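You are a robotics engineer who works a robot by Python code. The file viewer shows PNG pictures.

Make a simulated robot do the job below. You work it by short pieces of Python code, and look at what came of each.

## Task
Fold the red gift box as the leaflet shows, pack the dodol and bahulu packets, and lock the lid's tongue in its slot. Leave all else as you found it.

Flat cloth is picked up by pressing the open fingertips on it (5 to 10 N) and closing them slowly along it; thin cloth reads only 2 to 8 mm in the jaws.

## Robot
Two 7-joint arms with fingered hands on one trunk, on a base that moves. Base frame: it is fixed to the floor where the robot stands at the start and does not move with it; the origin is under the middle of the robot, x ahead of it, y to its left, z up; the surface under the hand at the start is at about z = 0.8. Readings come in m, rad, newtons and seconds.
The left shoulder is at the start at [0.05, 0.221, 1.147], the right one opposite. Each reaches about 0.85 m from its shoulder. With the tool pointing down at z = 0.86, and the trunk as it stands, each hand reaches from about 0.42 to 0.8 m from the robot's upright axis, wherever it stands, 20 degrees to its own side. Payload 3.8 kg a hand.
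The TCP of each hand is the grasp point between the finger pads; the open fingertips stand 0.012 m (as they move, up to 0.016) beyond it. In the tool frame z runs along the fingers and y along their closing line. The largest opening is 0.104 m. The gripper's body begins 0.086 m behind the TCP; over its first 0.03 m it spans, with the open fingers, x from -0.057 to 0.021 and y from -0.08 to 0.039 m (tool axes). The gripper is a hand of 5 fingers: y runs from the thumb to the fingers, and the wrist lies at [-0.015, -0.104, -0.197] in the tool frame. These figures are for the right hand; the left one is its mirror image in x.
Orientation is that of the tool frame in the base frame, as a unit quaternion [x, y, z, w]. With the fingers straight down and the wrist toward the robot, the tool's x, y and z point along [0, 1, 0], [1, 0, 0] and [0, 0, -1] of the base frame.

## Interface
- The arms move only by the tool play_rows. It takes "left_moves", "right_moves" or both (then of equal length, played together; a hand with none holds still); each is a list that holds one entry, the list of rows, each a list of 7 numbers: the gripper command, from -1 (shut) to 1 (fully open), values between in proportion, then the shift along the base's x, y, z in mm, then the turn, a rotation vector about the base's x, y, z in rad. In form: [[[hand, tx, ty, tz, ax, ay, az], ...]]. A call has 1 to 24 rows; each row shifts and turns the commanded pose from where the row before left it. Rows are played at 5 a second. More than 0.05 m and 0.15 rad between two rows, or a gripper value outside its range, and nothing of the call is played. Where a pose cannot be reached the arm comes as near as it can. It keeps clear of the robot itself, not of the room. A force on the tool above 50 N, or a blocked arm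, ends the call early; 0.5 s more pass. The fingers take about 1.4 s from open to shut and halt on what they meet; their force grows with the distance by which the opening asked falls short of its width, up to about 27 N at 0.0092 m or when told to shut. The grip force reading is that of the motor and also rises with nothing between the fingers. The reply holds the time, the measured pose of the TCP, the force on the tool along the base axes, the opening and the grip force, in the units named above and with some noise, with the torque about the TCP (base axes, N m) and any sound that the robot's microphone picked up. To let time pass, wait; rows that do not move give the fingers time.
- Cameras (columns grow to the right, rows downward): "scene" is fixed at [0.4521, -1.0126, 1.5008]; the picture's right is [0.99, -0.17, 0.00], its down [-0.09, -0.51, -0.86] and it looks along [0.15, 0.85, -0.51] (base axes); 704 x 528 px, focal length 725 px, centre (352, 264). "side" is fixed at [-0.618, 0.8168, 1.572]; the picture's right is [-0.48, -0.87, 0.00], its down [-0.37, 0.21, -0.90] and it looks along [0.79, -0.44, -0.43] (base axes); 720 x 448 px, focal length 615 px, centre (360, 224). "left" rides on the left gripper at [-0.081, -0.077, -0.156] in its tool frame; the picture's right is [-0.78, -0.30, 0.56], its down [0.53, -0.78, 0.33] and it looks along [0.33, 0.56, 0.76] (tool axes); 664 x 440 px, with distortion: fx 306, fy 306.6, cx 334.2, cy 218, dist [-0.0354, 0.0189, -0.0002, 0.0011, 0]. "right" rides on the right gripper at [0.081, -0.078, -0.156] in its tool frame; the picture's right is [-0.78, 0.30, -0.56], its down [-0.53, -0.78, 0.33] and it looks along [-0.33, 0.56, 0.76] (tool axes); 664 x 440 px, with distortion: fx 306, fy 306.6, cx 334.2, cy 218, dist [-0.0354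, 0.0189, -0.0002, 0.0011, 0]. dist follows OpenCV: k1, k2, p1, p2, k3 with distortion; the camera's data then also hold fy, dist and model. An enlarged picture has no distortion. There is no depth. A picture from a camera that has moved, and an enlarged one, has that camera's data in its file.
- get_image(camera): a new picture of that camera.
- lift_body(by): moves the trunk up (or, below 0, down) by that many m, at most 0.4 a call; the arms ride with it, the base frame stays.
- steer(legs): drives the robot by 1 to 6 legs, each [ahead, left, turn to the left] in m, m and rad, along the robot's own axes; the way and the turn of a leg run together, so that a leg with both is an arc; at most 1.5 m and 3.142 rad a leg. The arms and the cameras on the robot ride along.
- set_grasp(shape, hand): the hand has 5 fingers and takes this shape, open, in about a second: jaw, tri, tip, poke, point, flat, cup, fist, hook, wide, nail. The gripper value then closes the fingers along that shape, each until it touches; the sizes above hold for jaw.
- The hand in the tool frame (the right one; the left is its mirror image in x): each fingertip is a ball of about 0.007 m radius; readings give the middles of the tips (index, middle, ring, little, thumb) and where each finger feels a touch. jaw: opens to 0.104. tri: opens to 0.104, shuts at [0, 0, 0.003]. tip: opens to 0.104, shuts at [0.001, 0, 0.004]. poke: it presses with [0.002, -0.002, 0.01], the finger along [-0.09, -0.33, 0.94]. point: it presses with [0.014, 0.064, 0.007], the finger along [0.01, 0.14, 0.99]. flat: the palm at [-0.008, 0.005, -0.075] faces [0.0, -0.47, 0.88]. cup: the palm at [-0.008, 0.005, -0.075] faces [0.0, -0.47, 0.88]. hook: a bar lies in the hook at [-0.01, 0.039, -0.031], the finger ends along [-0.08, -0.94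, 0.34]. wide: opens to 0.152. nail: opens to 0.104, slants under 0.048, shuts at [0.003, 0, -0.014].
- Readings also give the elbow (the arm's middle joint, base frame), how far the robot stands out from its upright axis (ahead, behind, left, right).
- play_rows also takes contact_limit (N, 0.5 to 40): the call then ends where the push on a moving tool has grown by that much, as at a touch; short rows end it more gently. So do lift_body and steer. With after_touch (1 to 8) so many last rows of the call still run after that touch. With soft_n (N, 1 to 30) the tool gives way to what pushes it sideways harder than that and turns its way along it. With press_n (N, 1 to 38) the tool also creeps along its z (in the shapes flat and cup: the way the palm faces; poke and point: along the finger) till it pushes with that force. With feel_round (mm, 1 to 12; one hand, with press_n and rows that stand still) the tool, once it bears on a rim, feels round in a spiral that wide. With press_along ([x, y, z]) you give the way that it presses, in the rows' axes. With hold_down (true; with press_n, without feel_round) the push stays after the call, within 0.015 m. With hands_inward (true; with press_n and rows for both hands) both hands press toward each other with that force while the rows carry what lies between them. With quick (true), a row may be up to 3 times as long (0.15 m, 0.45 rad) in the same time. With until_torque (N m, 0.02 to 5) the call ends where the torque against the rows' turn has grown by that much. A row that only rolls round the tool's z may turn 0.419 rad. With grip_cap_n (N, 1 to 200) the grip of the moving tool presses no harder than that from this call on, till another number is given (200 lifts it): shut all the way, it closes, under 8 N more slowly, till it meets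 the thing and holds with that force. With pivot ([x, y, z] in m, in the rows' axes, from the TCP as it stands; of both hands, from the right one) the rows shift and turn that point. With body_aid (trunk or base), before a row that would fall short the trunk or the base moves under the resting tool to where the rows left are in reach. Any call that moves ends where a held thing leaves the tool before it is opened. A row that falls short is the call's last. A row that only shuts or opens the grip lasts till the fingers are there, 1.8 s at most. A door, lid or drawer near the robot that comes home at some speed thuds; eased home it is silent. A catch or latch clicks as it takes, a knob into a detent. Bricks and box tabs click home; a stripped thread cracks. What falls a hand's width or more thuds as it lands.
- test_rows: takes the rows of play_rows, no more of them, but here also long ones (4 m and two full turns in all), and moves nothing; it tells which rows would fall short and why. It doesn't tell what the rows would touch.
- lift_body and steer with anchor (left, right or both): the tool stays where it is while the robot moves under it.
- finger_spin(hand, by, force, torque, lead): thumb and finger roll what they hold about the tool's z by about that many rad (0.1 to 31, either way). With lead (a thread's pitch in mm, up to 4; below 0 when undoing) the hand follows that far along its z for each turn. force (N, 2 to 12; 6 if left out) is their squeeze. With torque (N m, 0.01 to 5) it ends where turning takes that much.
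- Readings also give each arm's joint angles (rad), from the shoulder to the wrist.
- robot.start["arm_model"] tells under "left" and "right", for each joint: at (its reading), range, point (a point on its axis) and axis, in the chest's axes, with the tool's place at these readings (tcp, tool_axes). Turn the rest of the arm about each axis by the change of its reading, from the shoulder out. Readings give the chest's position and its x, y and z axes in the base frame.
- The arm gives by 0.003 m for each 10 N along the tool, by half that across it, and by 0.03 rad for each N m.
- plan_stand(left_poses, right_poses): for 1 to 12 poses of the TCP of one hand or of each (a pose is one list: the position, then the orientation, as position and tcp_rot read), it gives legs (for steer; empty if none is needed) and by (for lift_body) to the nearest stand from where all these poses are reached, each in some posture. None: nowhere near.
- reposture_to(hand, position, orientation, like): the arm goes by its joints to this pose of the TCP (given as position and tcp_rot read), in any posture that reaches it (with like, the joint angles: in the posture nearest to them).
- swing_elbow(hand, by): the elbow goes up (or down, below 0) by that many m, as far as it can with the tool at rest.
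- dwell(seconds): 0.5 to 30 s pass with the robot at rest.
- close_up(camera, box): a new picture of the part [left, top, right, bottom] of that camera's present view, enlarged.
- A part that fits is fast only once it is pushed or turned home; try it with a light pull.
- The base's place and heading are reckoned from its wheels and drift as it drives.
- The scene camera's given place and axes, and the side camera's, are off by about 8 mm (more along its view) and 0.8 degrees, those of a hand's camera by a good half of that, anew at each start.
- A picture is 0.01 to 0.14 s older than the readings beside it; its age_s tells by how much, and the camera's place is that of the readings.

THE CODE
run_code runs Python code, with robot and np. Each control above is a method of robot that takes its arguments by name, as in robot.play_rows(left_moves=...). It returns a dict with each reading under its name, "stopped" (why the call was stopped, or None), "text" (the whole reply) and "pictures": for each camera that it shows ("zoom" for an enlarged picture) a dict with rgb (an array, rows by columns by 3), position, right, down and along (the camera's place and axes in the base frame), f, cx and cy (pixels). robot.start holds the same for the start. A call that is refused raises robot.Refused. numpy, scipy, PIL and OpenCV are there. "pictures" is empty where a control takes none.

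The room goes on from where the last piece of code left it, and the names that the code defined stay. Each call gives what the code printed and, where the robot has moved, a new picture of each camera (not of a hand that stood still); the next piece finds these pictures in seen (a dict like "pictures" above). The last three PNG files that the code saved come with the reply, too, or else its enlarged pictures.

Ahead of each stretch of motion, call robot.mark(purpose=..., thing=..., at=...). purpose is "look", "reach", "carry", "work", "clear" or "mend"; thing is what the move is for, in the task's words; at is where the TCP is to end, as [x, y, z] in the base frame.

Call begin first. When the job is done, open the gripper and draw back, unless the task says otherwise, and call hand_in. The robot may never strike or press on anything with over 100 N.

Request:
begin()

```text
The code runs in /workdir/runs/start0.
time: 0.0
left_position: [0.4035, 0.3145, 0.9303]
left_tcp_rot: [0.707, 0.707, 0.0, -0.001]
left_contact_force: [-0.3, 0.0, 0.0]
left_wrist_torque: [-0.03, -0.02, 0.01]
left_finger_gap: 0.1036
left_grasp_force: 0.1
left_shape: jaw
left_fingertips: [[-0.0056, 0.0578, 0.0026], [0.0116, 0.0593, 0.004], [0.0281, 0.0603, 0.0], [0.0433, 0.057, -0.0189], [0.0001, -0.0593, 0.0022]]
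left_joint angles: [0.021, 0.693, 0.349, 2.438, 0.738, -1.674, 0.325]
left_elbow: [0.0506, 0.4162, 0.9263]
right_position: [0.5956, -0.0088, 0.9297]
right_tcp_rot: [0.707, 0.707, -0.001, -0.001]
right_contact_force: [-0.4, 0.2, 0.8]
right_wrist_torque: [0.01, 0.01, -0.02]
right_finger_gap: 0.1037
right_grasp_force: 0.1
right_shape: jaw
right_fingertips: [[0.0058, 0.0576, 0.003], [-0.0112, 0.0594, 0.0041], [-0.0275, 0.0592, -0.0004], [-0.0433, 0.0571, -0.0193], [-0.0003, -0.0587, 0.0015]]
right_joint angles: [1.196, 0.272, -0.976, 1.557, 0.487, -1.576, 0.918]
right_elbow: [0.3075, -0.2758, 1.019]
trunk travel left (down, up): [-0.225, 0.231]
robot x, y, heading: [0.0009, -0.002, -0.003]
stands out: [0.672, 0.316, 0.492, 0.351]
chest position: [0.0113, -0.0002, 1.1529]
chest axes: [[0.99, 0.0, -0.1411], [0.0, 1.0, -0.0001], [0.1411, 0.0001, 0.99]]
at 0 s; pictures: scene, right, left, side
```

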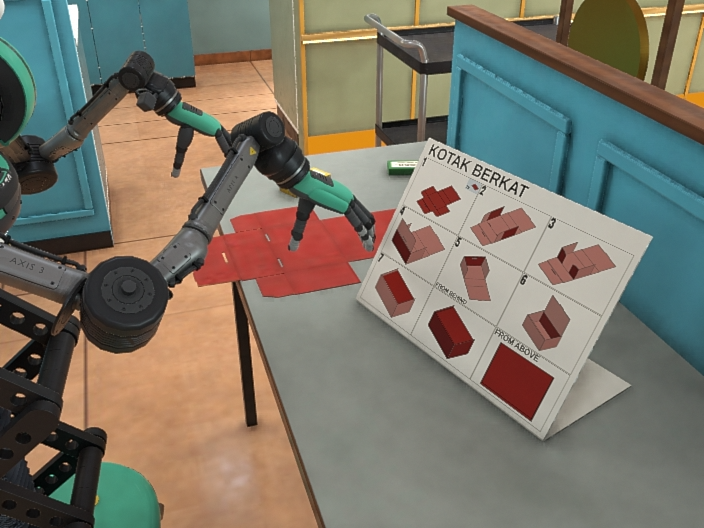

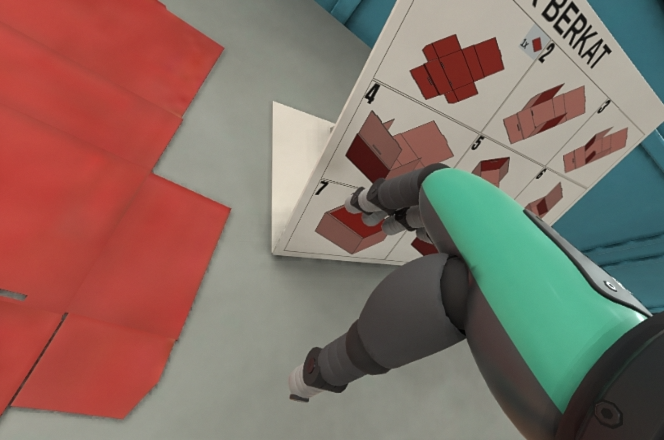

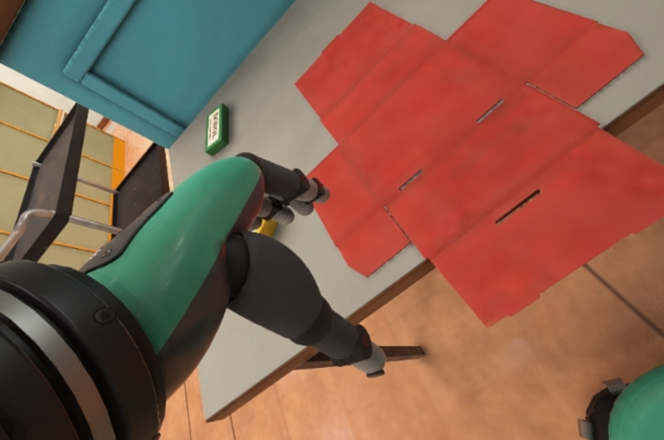

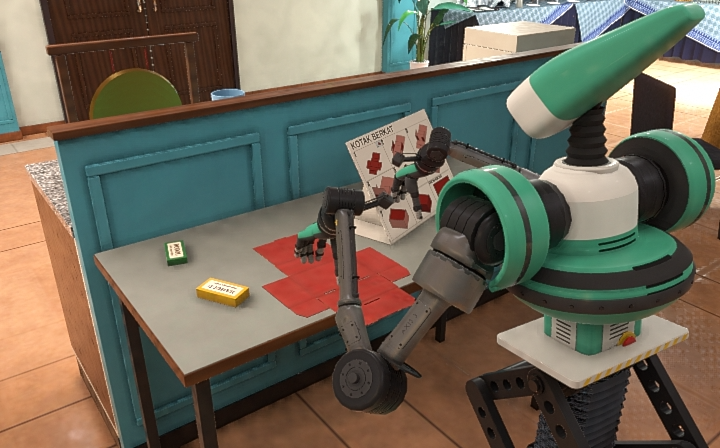

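```python
from PIL import Image
import os
print(robot.start.keys())
print(robot.start['arm_model'])
def sv(p,name):
    Image.fromarray(np.asarray(p['rgb']).astype(np.uint8)).save(name)
r=robot.close_up(camera='scene',box=[350,130,660,440])
sv(r['pictures']['zoom'],'a.png')
print({k:v for k,v in r['pictures']['zoom'].items() if k!='rgb'}, r['pictures']['zoom']['rgb'].shape)
r=robot.close_up(camera='scene',box=[380,150,520,290])
sv(r['pictures']['zoom'],'b.png')
r=robot.close_up(camera='scene',box=[480,190,640,350])
sv(r['pictures']['zoom'],'c.png')
```

```text
dict_keys(['stopped', 'text', 'time', 'left_position', 'left_tcp_rot', 'left_contact_force', 'left_wrist_torque', 'left_finger_gap', 'left_grasp_force', 'left_shape', 'left_fingertips', 'left_joint angles', 'left_elbow', 'right_position', 'right_tcp_rot', 'right_contact_force', 'right_wrist_torque', 'right_finger_gap', 'right_grasp_force', 'right_shape', 'right_fingertips', 'right_joint angles', 'right_elbow', 'trunk travel left (down, up)', 'robot x, y, heading', 'stands out', 'chest position', 'chest axes', 'pictures', 'arm_model'])
{'left': {'at': [0.02129, 0.69324, 0.34854, 2.43805, 0.73862, -1.67429, 0.32481], 'range': [[-1.15192, 2.96706], [-0.40143, 2.56563], [-2.56563, 2.56563], [0.03491, 2.51327], [-2.86234, 2.86234], [-2.00713, 2.00713], [-3.00197, 3.00197]], 'point': [[0.0397, 0.152, 0.0002], [0.0397, 0.221, 0.0002], [0.0412, 0.277, -0.0671], [0.0722, 0.4154, -0.2173], [0.1557, 0.4002, -0.1489], [0.2878, 0.3295, 0.0163], [0.3268, 0.3295, -0.0225]], 'axis': [[0.0, -1.0, -0.0001], [0.9998, 0.0, 0.0215], [-0.0166, -0.6391, 0.769], [0.3545, -0.7229, -0.5931], [-0.5922, 0.3174, -0.7407], [-0.2252, -0.9477, -0.2261], [-0.7085, -0.0001, 0.7058]], 'slides': [False, False, False, False, False, False, False], 'tcp':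 [0.419, 0.3145, -0.1642], 'tool_axes': [[0.0, 1.0, 0.0], [0.99, 0.0, 0.1411], [0.1411, 0.0, -0.99]]}, 'right': {'at': [1.19485, 0.27279, -0.97634, 1.55718, 0.48607, -1.57673, 0.91769], 'range': [[-1.15192, 2.96706], [-0.40143, 2.56563], [-2.56563, 2.56563], [0.03491, 2.51327], [-2.86234, 2.86234], [-2.00713, 2.00713], [-3.00197, 3.00197]], 'point': [[0.0397, -0.1522, 0.0002], [0.0397, -0.2212, 0.0002], [0.1182, -0.2448, -0.0308], [0.3135, -0.2763, -0.09], [0.3845, -0.2012, -0.0551], [0.4794, -0.0241, 0.0418], [0.5183, -0.0242, 0.0029]], 'axis': [[0.0, -1.0, -0.0001], [-0.367, 0.0001, -0.9302], [0.8958, -0.2694, -0.3534], [0.1637, -0.5394, 0.826], [0.4254, 0.794, 0.4343], [0.5606, -0.6079, 0.5624], [0.708, -0.0005, -0.7062]], 'slides': [False, False, False, False, False, False, False], 'tcp': [0.6105, -0.0092, -0.1388], 'tool_axes': [[0.0005, 1.0, -0.0002], [0.9901, -0.0005, 0.1404], [0.1404, -0.0002, -0.9901]]}}
{'position': array([ 0.4521, -1.0126,  1.5008]), 'right': array([ 0.9851, -0.1719,  0.    ]), 'down': array([-0.0882, -0.5056, -0.8582]), 'along': array([ 0.1475,  0.8455, -0.5132]), 'f': 1235.4, 'cx': 104.5, 'cy': 228.2, 'age_s': 0.04} (528, 704, 3)
at 0 s; pictures: a.png, b.png, c.png
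```

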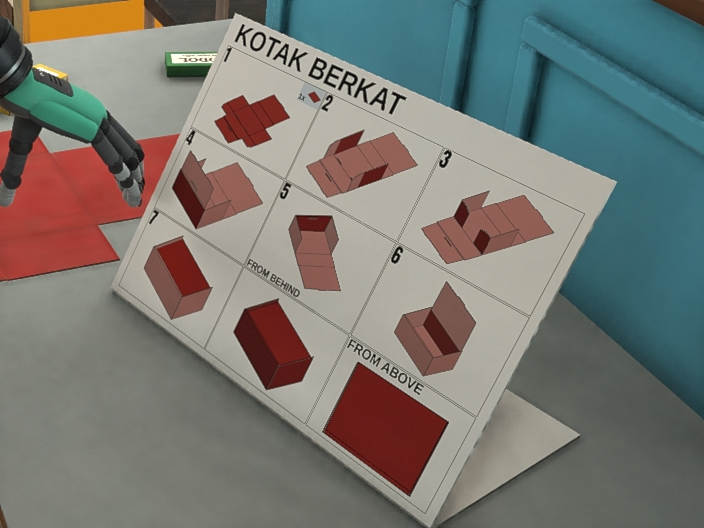

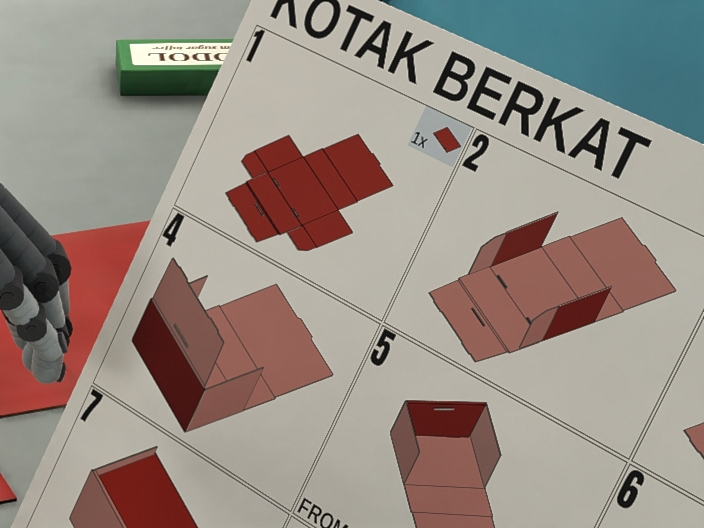

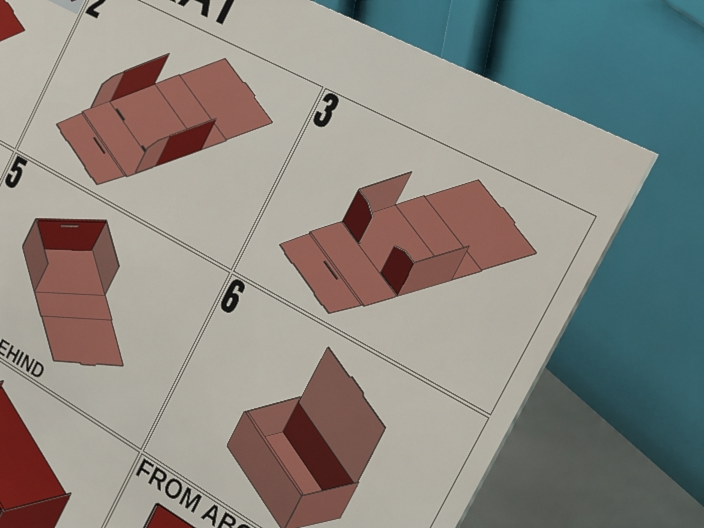

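```python
def zoom(cam,box,name=None):
    r=robot.close_up(camera=cam,box=box)
    p=r['pictures']['zoom']
    if name: sv(p,name)
    return p
def mosaic(ps,name,cols=2):
    ims=[np.asarray(p['rgb']).astype(np.uint8) for p in ps]
    h=max(i.shape[0] for i in ims); w=max(i.shape[1] for i in ims)
    rows=(len(ims)+cols-1)//cols
    M=np.zeros((h*rows,w*cols,3),np.uint8)
    for k,i in enumerate(ims):
        M[(k//cols)*h:(k//cols)*h+i.shape[0],(k%cols)*w:(k%cols)*w+i.shape[1]]=i
    Image.fromarray(M).save(name)
cs=[(438,200),(503,226),(577,265),(418,240),(476,278),(547,322),(395,293),(451,331),(517,380)]
ps=[zoom('scene',[x-56,y-42,x+56,y+42]) for x,y in cs]
mosaic(ps[:4],'a.png'); mosaic(ps[4:8],'b.png'); mosaic(ps[8:],'c.png',1)
```

```text
at 0 s; pictures: a.png, b.png, c.png
```

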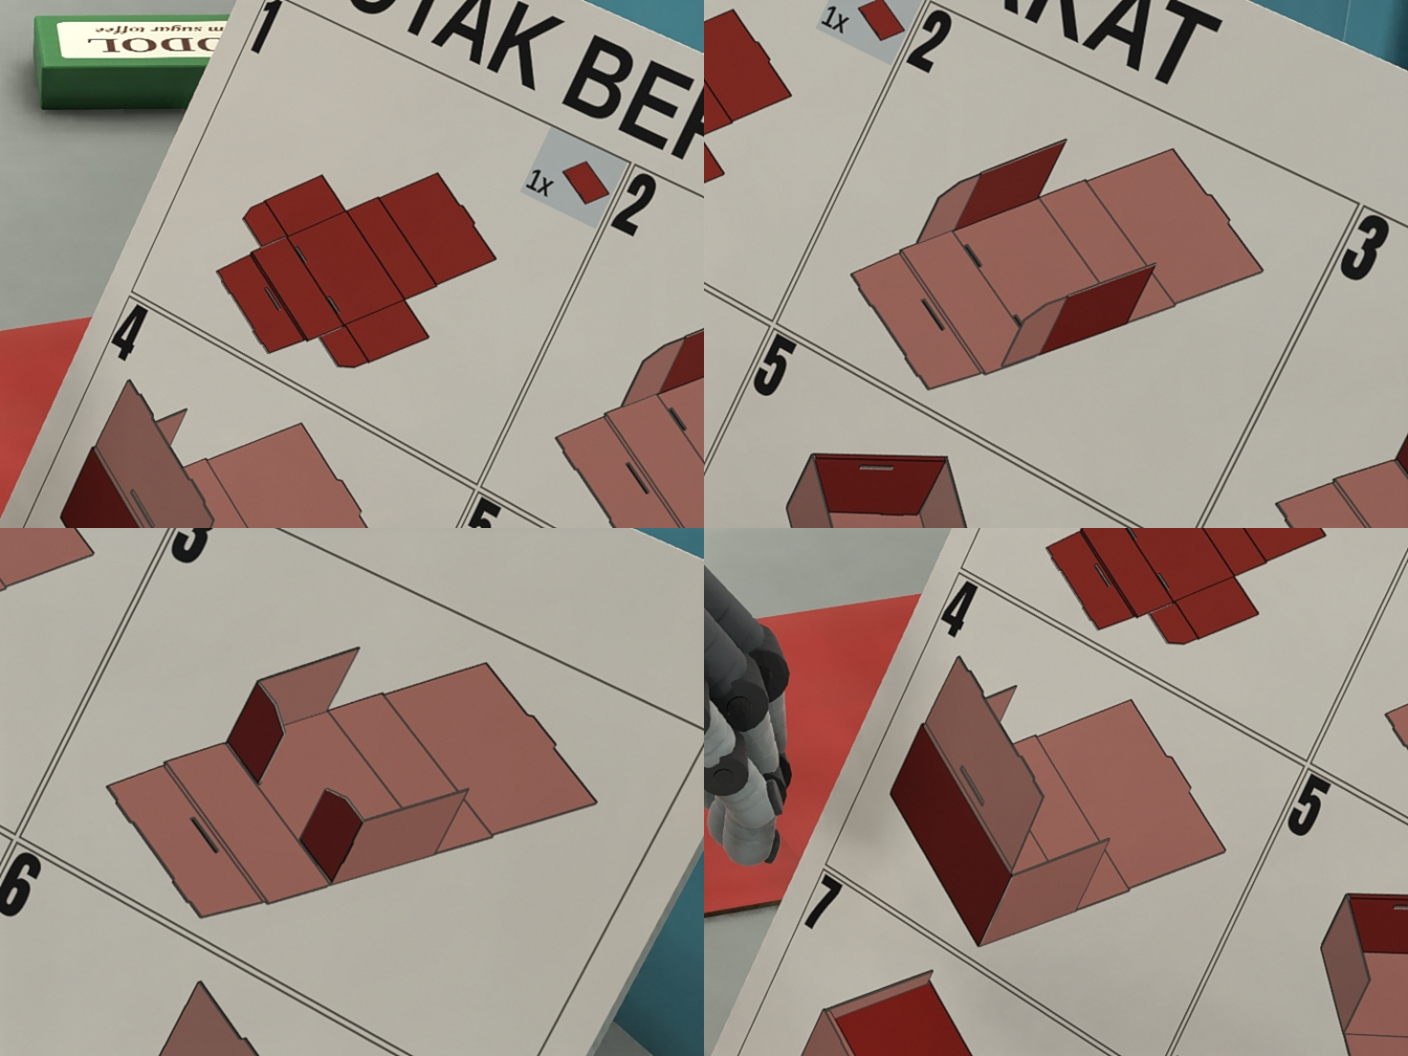

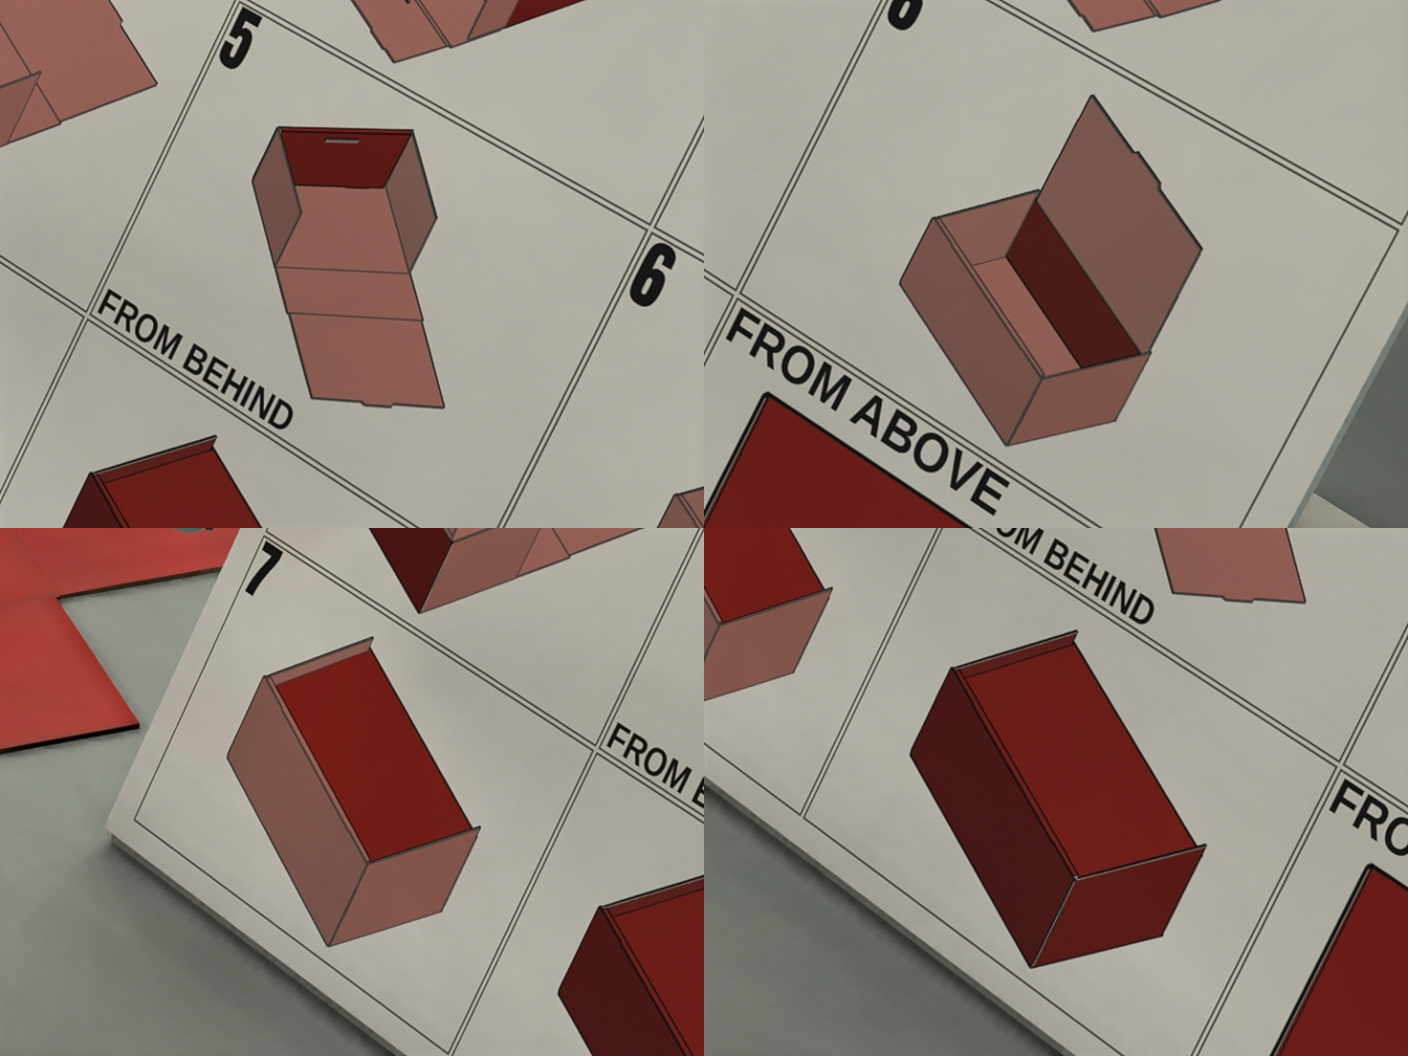

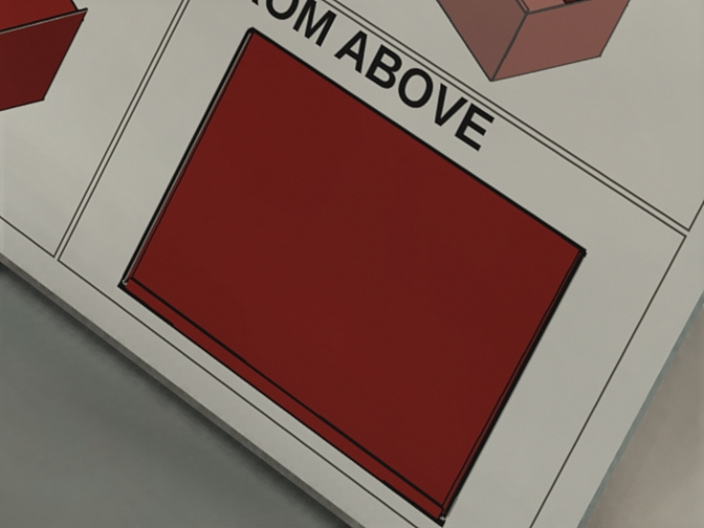

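```python
S0=robot.start['pictures']
for c in S0: print(c,{k:v for k,v in S0[c].items() if k!='rgb'})
P={}
P['sc1']=zoom('scene',[180,160,420,340],'a.png')
P['si1']=zoom('side',[230,210,440,345],'b.png')
P['si2']=zoom('side',[140,220,290,320],'c.png')
```

```text
scene {'position': array([ 0.4521, -1.0126,  1.5008]), 'right': array([ 0.9851, -0.1719,  0.    ]), 'down': array([-0.0882, -0.5056, -0.8582]), 'along': array([ 0.1475,  0.8455, -0.5132]), 'f': 725.3, 'cx': 352.0, 'cy': 264.0, 'age_s': 0.04}
right {'position': array([0.5183, 0.0723, 1.0833]), 'right': array([ 0.2948, -0.7759,  0.5577]), 'down': array([-0.778 , -0.5338, -0.3314]), 'along': array([ 0.5549, -0.3362, -0.761 ]), 'f': 306.0, 'cx': 334.2, 'cy': 218.0, 'fy': 306.6, 'dist': array([-0.0354,  0.0189, -0.0002,  0.0011,  0.    ]), 'model': 'radial', 'age_s': 0.028}
left {'position': array([0.3268, 0.2325, 1.0856]), 'right': array([-0.2947, -0.7772, -0.556 ]), 'down': array([-0.7776,  0.5332, -0.3332]), 'along': array([ 0.5554,  0.3341, -0.7615]), 'f': 306.0, 'cx': 334.2, 'cy': 218.0, 'fy': 306.6, 'dist': array([-0.0354,  0.0189, -0.0002,  0.0011,  0.    ]), 'model': 'radial', 'age_s': 0.05}
side {'position': array([-0.618 ,  0.8168,  1.572 ]), 'right': array([-0.4847, -0.8747,  0.    ]), 'down': array([-0.3737,  0.2071, -0.9041]), 'along': array([ 0.7908, -0.4383, -0.4272]), 'f': 615.4, 'cx': 360.0, 'cy': 224.0, 'age_s': 0.038}
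at 0 s; pictures: a.png, b.png, c.png
```

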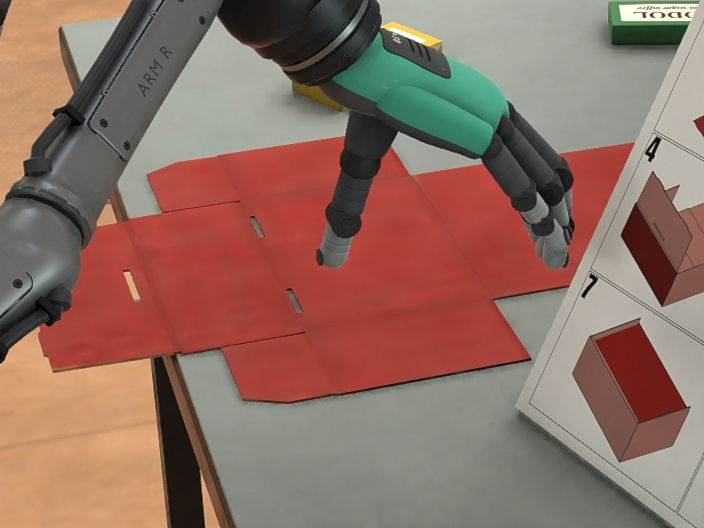

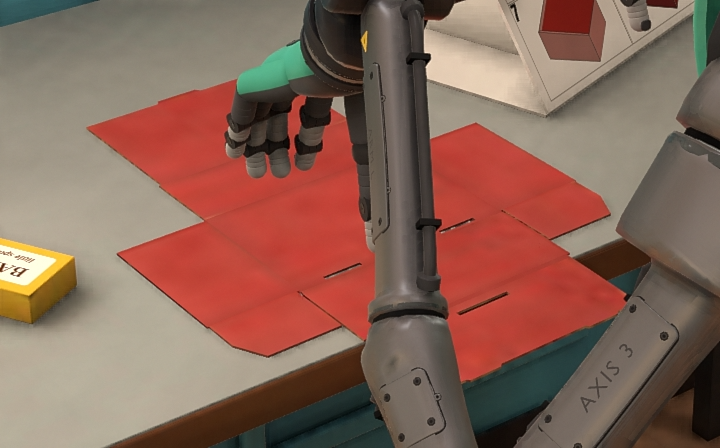

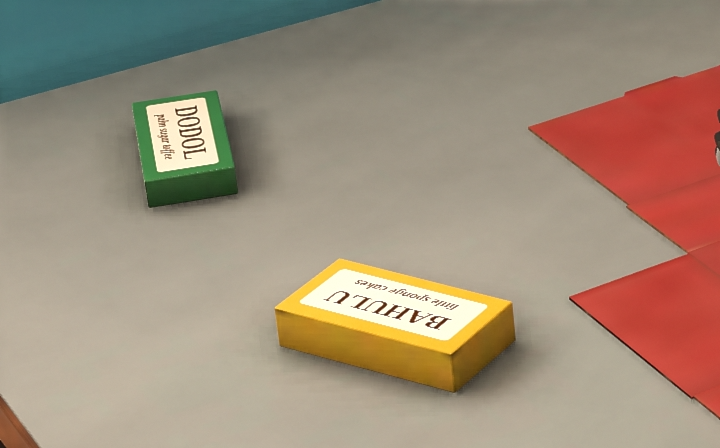

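```python
P['l1']=zoom('left',[280,0,664,330],'a.png')
P['l2']=zoom('left',[360,150,600,330],'b.png')
P['r1']=zoom('right',[0,0,330,440],'c.png')
for k in P: print(k,{a:v for a,v in P[k].items() if a!='rgb'},P[k]['rgb'].shape)
```

```text
sc1 {'position': array([ 0.4521, -1.0126,  1.5008]), 'right': array([ 0.9851, -0.1719,  0.    ]), 'down': array([-0.0882, -0.5056, -0.8582]), 'along': array([ 0.1475,  0.8455, -0.5132]), 'f': 2127.6, 'cx': 504.5, 'cy': 305.1, 'age_s': 0.04} (528, 704, 3)
si1 {'position': array([-0.618 ,  0.8168,  1.572 ]), 'right': array([-0.4847, -0.8747,  0.    ]), 'down': array([-0.3737,  0.2071, -0.9041]), 'along': array([ 0.7908, -0.4383, -0.4272]), 'f': 2042.3, 'cx': 443.0, 'cy': 46.5, 'age_s': 0.038} (448, 720, 3)
si2 {'position': array([-0.618 ,  0.8168,  1.572 ]), 'right': array([-0.4847, -0.8747,  0.    ]), 'down': array([-0.3737,  0.2071, -0.9041]), 'along': array([ 0.7908, -0.4383, -0.4272]), 'f': 2757.1, 'cx': 1009.6, 'cy': 17.9, 'age_s': 0.038} (448, 720, 3)
l1 {'position': array([0.3268, 0.2325, 1.0856]), 'right': array([-0.2947, -0.7772, -0.556 ]), 'down': array([-0.7776,  0.5332, -0.3332]), 'along': array([ 0.5554,  0.3341, -0.7615]), 'f': 403.8, 'cx': 211.9, 'cy': 291.1, 'age_s': 0.05} (441, 664, 3)
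l2 {'position': array([0.3268, 0.2325, 1.0856]), 'right': array([-0.2947, -0.7772, -0.556 ]), 'down': array([-0.7776,  0.5332, -0.3332]), 'along': array([ 0.5554,  0.3341, -0.7615]), 'f': 739.4, 'cx': -24.8, 'cy': 166.2, 'age_s': 0.05} (441, 664, 3)
r1 {'position': array([0.5183, 0.0723, 1.0833]), 'right': array([ 0.2948, -0.7759,  0.5577]), 'down': array([-0.778 , -0.5338, -0.3314]), 'along': array([ 0.5549, -0.3362, -0.761 ]), 'f': 301.5, 'cx': 337.5, 'cy': 218.0, 'age_s': 0.028} (441, 664, 3)
at 0 s; pictures: a.png, b.png, c.png
```

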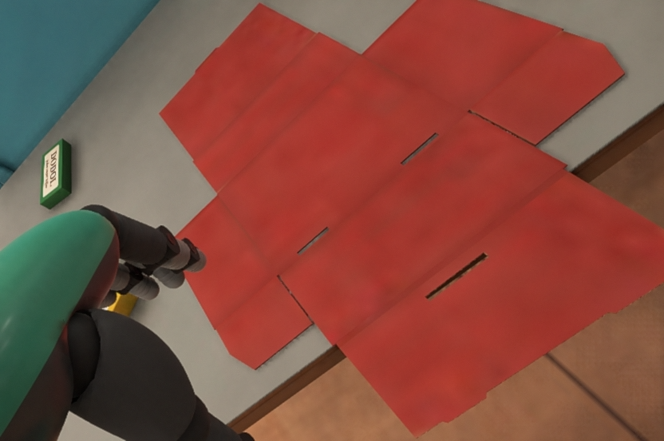

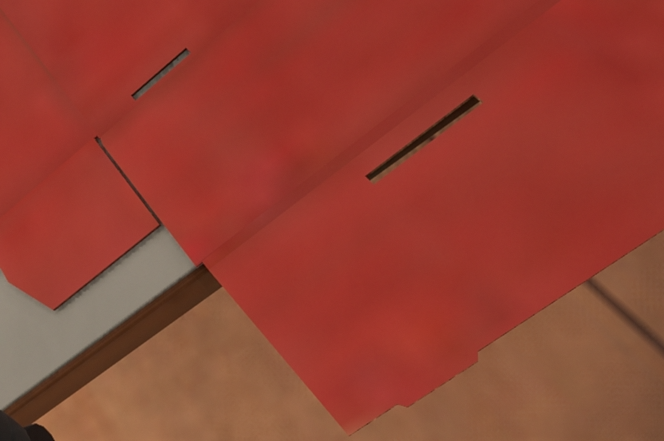

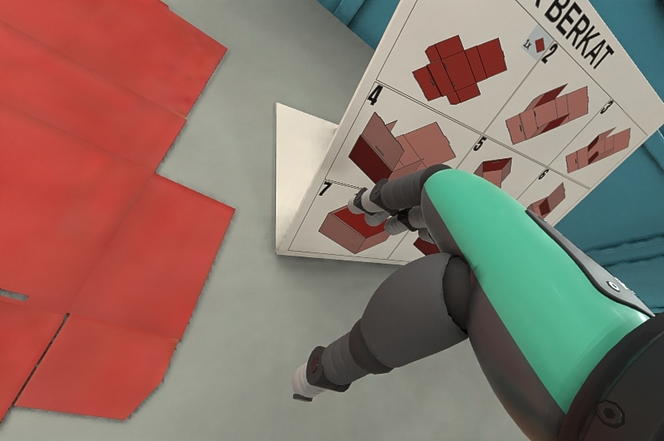

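```python
import cv2
from scipy.spatial.transform import Rotation as R
def ray(p,u,v):
    fx=p['f']; fy=p.get('fy',fx)
    if 'dist' in p and p['dist'] is not None:
        K=np.array([[fx,0,p['cx']],[0,fy,p['cy']],[0,0,1.]])
        x,y=cv2.undistortPoints(np.array([[[u,v]]],float),K,np.array(p['dist'],float))[0,0]
    else:
        x=(u-p['cx'])/fx; y=(v-p['cy'])/fy
    d=x*np.array(p['right'])+y*np.array(p['down'])+np.array(p['along'])
    return np.array(p['position'],float),d/np.linalg.norm(d)
def onz(p,u,v,z):
    o,d=ray(p,u,v); return o+d*(z-o[2])/d[2]
def proj(p,X):
    X=np.atleast_2d(np.array(X,float))-np.array(p['position'])
    z=X@np.array(p['along']); x=X@np.array(p['right'])/z; y=X@np.array(p['down'])/z
    if 'dist' in p and p['dist'] is not None:
        k1,k2,p1,p2,k3=p['dist']; r2=x*x+y*y; f=1+k1*r2+k2*r2**2+k3*r2**3
        x,y=x*f+2*p1*x*y+p2*(r2+2*x*x), y*f+p1*(r2+2*y*y)+2*p2*x*y
    uv=np.stack([x*p['f']+p['cx'],y*p.get('fy',p['f'])+p['cy']],1)
    uv[z<=0.01]=-1e4
    return uv
def tri(obs):
    A=np.zeros((3,3));b=np.zeros(3);rs=[ray(*o) for o in obs]
    for o,d in rs:
        M=np.eye(3)-np.outer(d,d);A+=M;b+=M@o
    X=np.linalg.solve(A,b)
    return X,[round(float(np.linalg.norm(np.cross(X-o,d))),4) for o,d in rs]
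np.set_printoptions(precision=4,suppress=True)
pts={
'Rside_back':[(P['sc1'],531,359),(P['r1'],235,209),(P['si1'],476,123)],
'floor_back_R':[(P['sc1'],494,299),(P['r1'],157,174),(P['l1'],362,54)],
'Rear_tip_in':[(P['sc1'],222,348),(P['r1'],13,406),(P['l1'],536,144)],
'Rear_tip_out':[(P['sc1'],243,400),(P['r1'],127,420),(P['l1'],625,74),(P['si1'],610,214)],
'floor_front_R':[(P['sc1'],305,333),(P['r1'],68,314),(P['l1'],469,111),(P['si1'],502,211)],
'floor_front_L':[(P['sc1'],240,201),(P['l1'],278,275),(P['si1'],299,292)],
'Lear_tip_out':[(P['sc1'],147,175),(P['l1'],255,369),(P['si1'],267,356)],
'Lside_back':[(P['l1'],175,236),(P['si1'],117,254)],
'lid_R':[(P['l1'],260,3),(P['r1'],227,49)],
'lid_L':[(P['l1'],160,113),(P['si1'],87,128)],
'floor_back_L':[(P['sc1'],413,175),(P['l1'],218,193),(P['si1'],203,221)],
}
for k,o in pts.items():
    print(k,*tri(o),[onz(*a,0.8)[:2] for a in o])
```

```text
Rside_back [0.6606 0.0659 0.8041] [0.0041, 0.0104, 0.0101] [array([0.6585, 0.0755]), array([0.6622, 0.0553]), array([0.6695, 0.0722])]
floor_back_R [0.647  0.1321 0.8099] [0.0022, 0.0058, 0.0052] [array([0.6482, 0.1507]), array([0.6515, 0.1281]), array([0.6604, 0.1335])]
Rear_tip_in [0.4754 0.1056 0.8096] [0.0038, 0.0043, 0.0059] [array([0.4718, 0.121 ]), array([0.4736, 0.1023]), array([0.4851, 0.1053])]
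Rear_tip_out [0.4856 0.0511 0.8052] [0.0052, 0.0097, 0.0042, 0.0098] [array([0.4807, 0.06  ]), array([0.4828, 0.0409]), array([0.4935, 0.047 ]), array([0.4915, 0.0579])]
floor_front_R [0.5288 0.1194 0.8047] [0.0054, 0.0089, 0.0047, 0.0101] [array([0.5242, 0.1299]), array([0.5274, 0.1112]), array([0.5379, 0.1148]), array([0.5348, 0.1268])]
floor_front_L [0.5021 0.3032 0.8037] [0.0068, 0.0099, 0.0083] [array([0.4957, 0.3134]), array([0.5099, 0.2957]), array([0.5058, 0.3101])]
Lear_tip_out [0.4413 0.3554 0.8015] [0.0087, 0.0108, 0.0082] [array([0.4329, 0.3644]), array([0.4475, 0.3467]), array([0.4437, 0.3632])]
Lside_back [0.6532 0.3902 0.774 ] [0.0029, 0.0029] [array([0.6224, 0.3752]), array([0.6168, 0.4039])]
lid_R [0.8422 0.1642 0.8002] [0.0027, 0.0027] [array([0.8472, 0.1653]), array([0.8391, 0.1622])]
lid_L [0.8494 0.3435 0.7822] [0.0003, 0.0003] [array([0.8192, 0.3371]), array([0.8157, 0.3543])]
floor_back_L [0.6253 0.322  0.8035] [0.0064, 0.0114, 0.01] [array([0.6202, 0.3318]), array([0.6335, 0.3124]), array([0.6305, 0.3304])]
at 0 s; pictures: none, as the robot has not moved
```

```python
def topdown(p,z=0.802,xr=(0.3,0.9),yr=(-0.02,0.48),res=0.0006,grid=0.05):
    xs=np.arange(xr[1],xr[0],-res); ys=np.arange(yr[1],yr[0],-res)
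    X,Y=np.meshgrid(xs,ys,indexing='ij')
    uv=proj(p,np.stack([X.ravel(),Y.ravel(),np.full(X.size,z)],1)).astype(np.float32)
    im=cv2.remap(np.asarray(p['rgb']).astype(np.uint8),uv[:,0].reshape(X.shape),uv[:,1].reshape(X.shape),cv2.INTER_CUBIC)
    im=np.ascontiguousarray(im)
    if grid:
        for x in np.arange(np.ceil(xr[0]/grid)*grid,xr[1],grid):
            r=int(round((xr[1]-x)/res)); cv2.line(im,(0,r),(12,r),(255,255,0),1); cv2.putText(im,'%.2f'%x,(14,r+4),0,0.4,(255,255,0),1)
        for y in np.arange(np.ceil(yr[0]/grid)*grid,yr[1],grid):
            c=int(round((yr[1]-y)/res)); cv2.line(im,(c,0),(c,12),(255,255,0),1); cv2.putText(im,'%.2f'%y,(c-14,24),0,0.4,(255,255,0),1)
    return im
Image.fromarray(topdown(S0['left'])).save('a.png')
Image.fromarray(topdown(P['sc1'])).save('b.png')
Image.fromarray(topdown(P['si1'])).save('c.png')
```

```text
at 0 s; pictures: a.png, b.png, c.png
```

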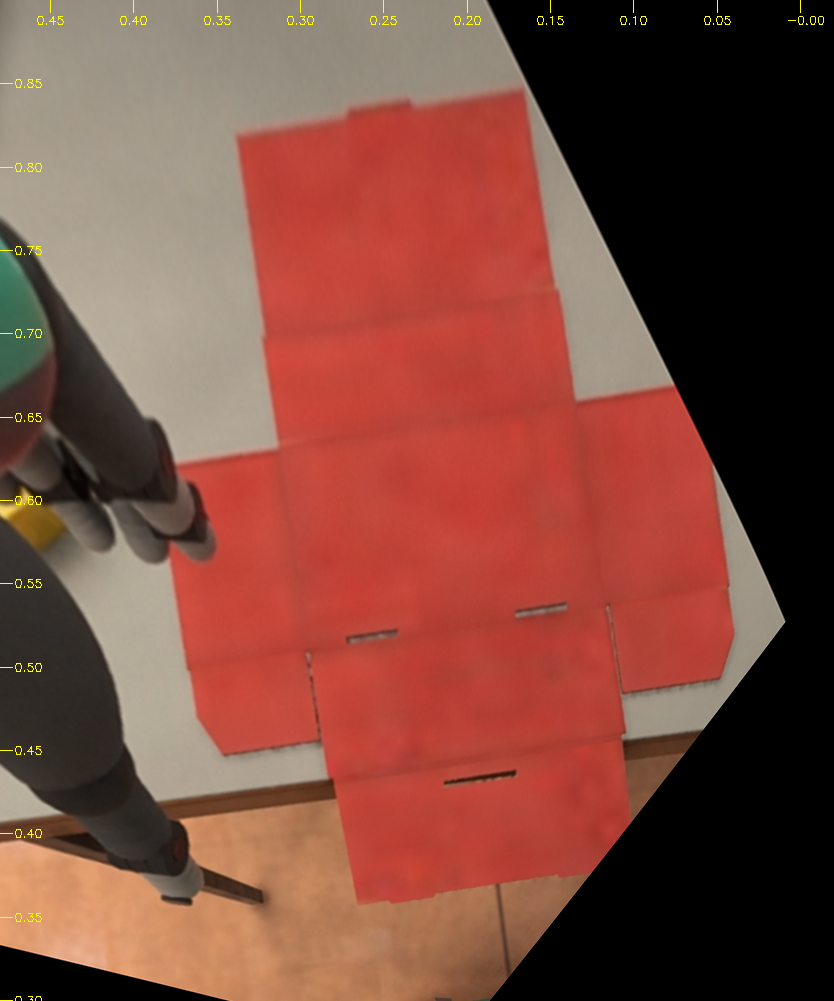

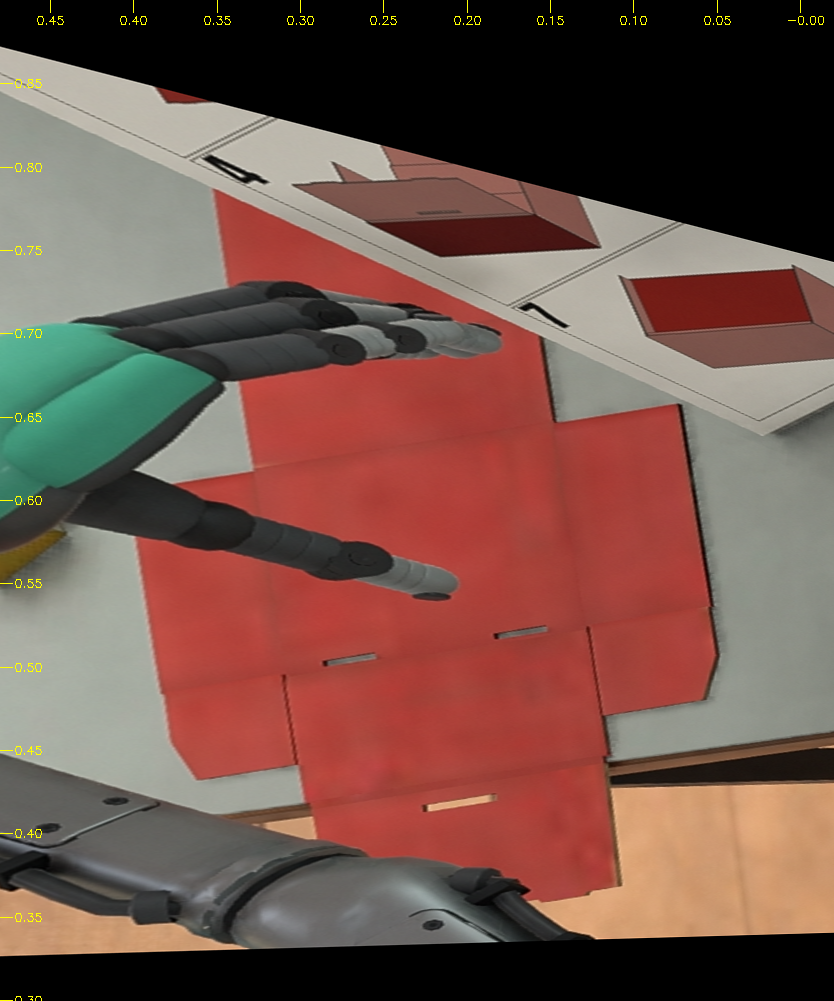

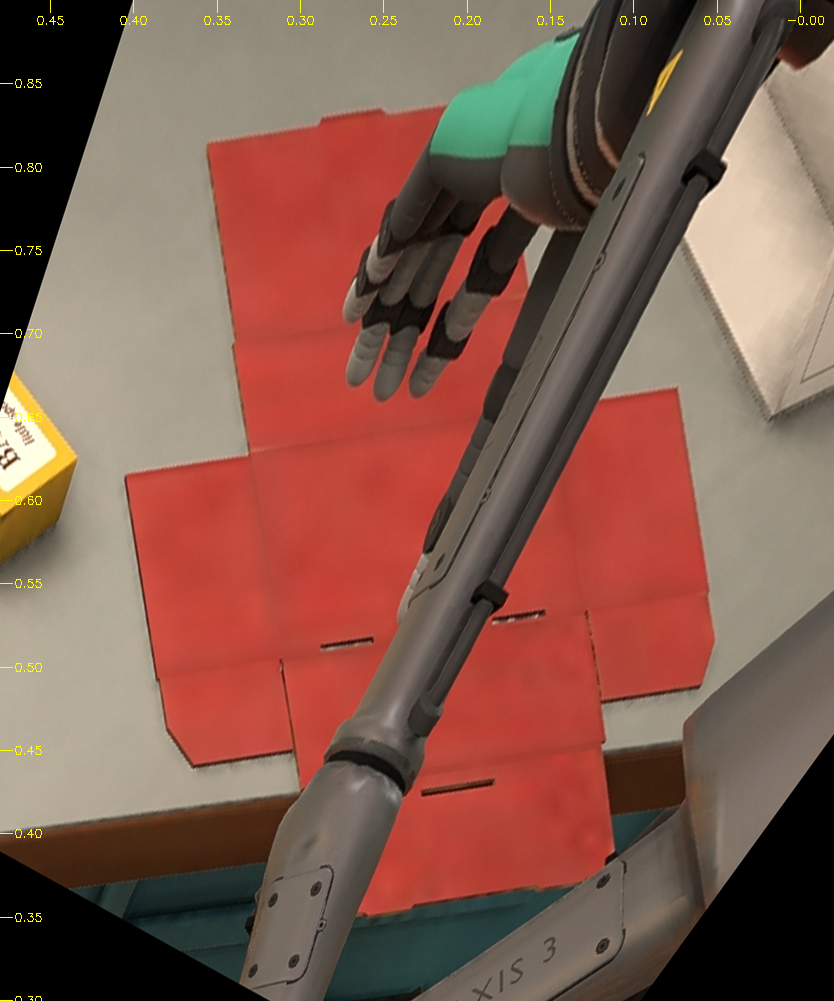

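```python
ps=[zoom('scene',[240,260,310,312]),zoom('scene',[305,250,375,302]),zoom('scene',[180,245,250,297]),zoom('scene',[220,200,290,252])]
mosaic(ps,'a.png')
ps=[zoom('side',[250,270,330,320]),zoom('side',[245,230,325,280]),zoom('right',[0,300,200,440]),zoom('right',[100,120,280,260])]
mosaic(ps,'b.png')
ps=[zoom('right',[260,330,380,420]),zoom('right',[320,160,450,250]),zoom('left',[320,310,430,390]),zoom('left',[230,150,350,240])]
mosaic(ps,'c.png')
```

```text
at 0 s; pictures: a.png, b.png, c.png
```

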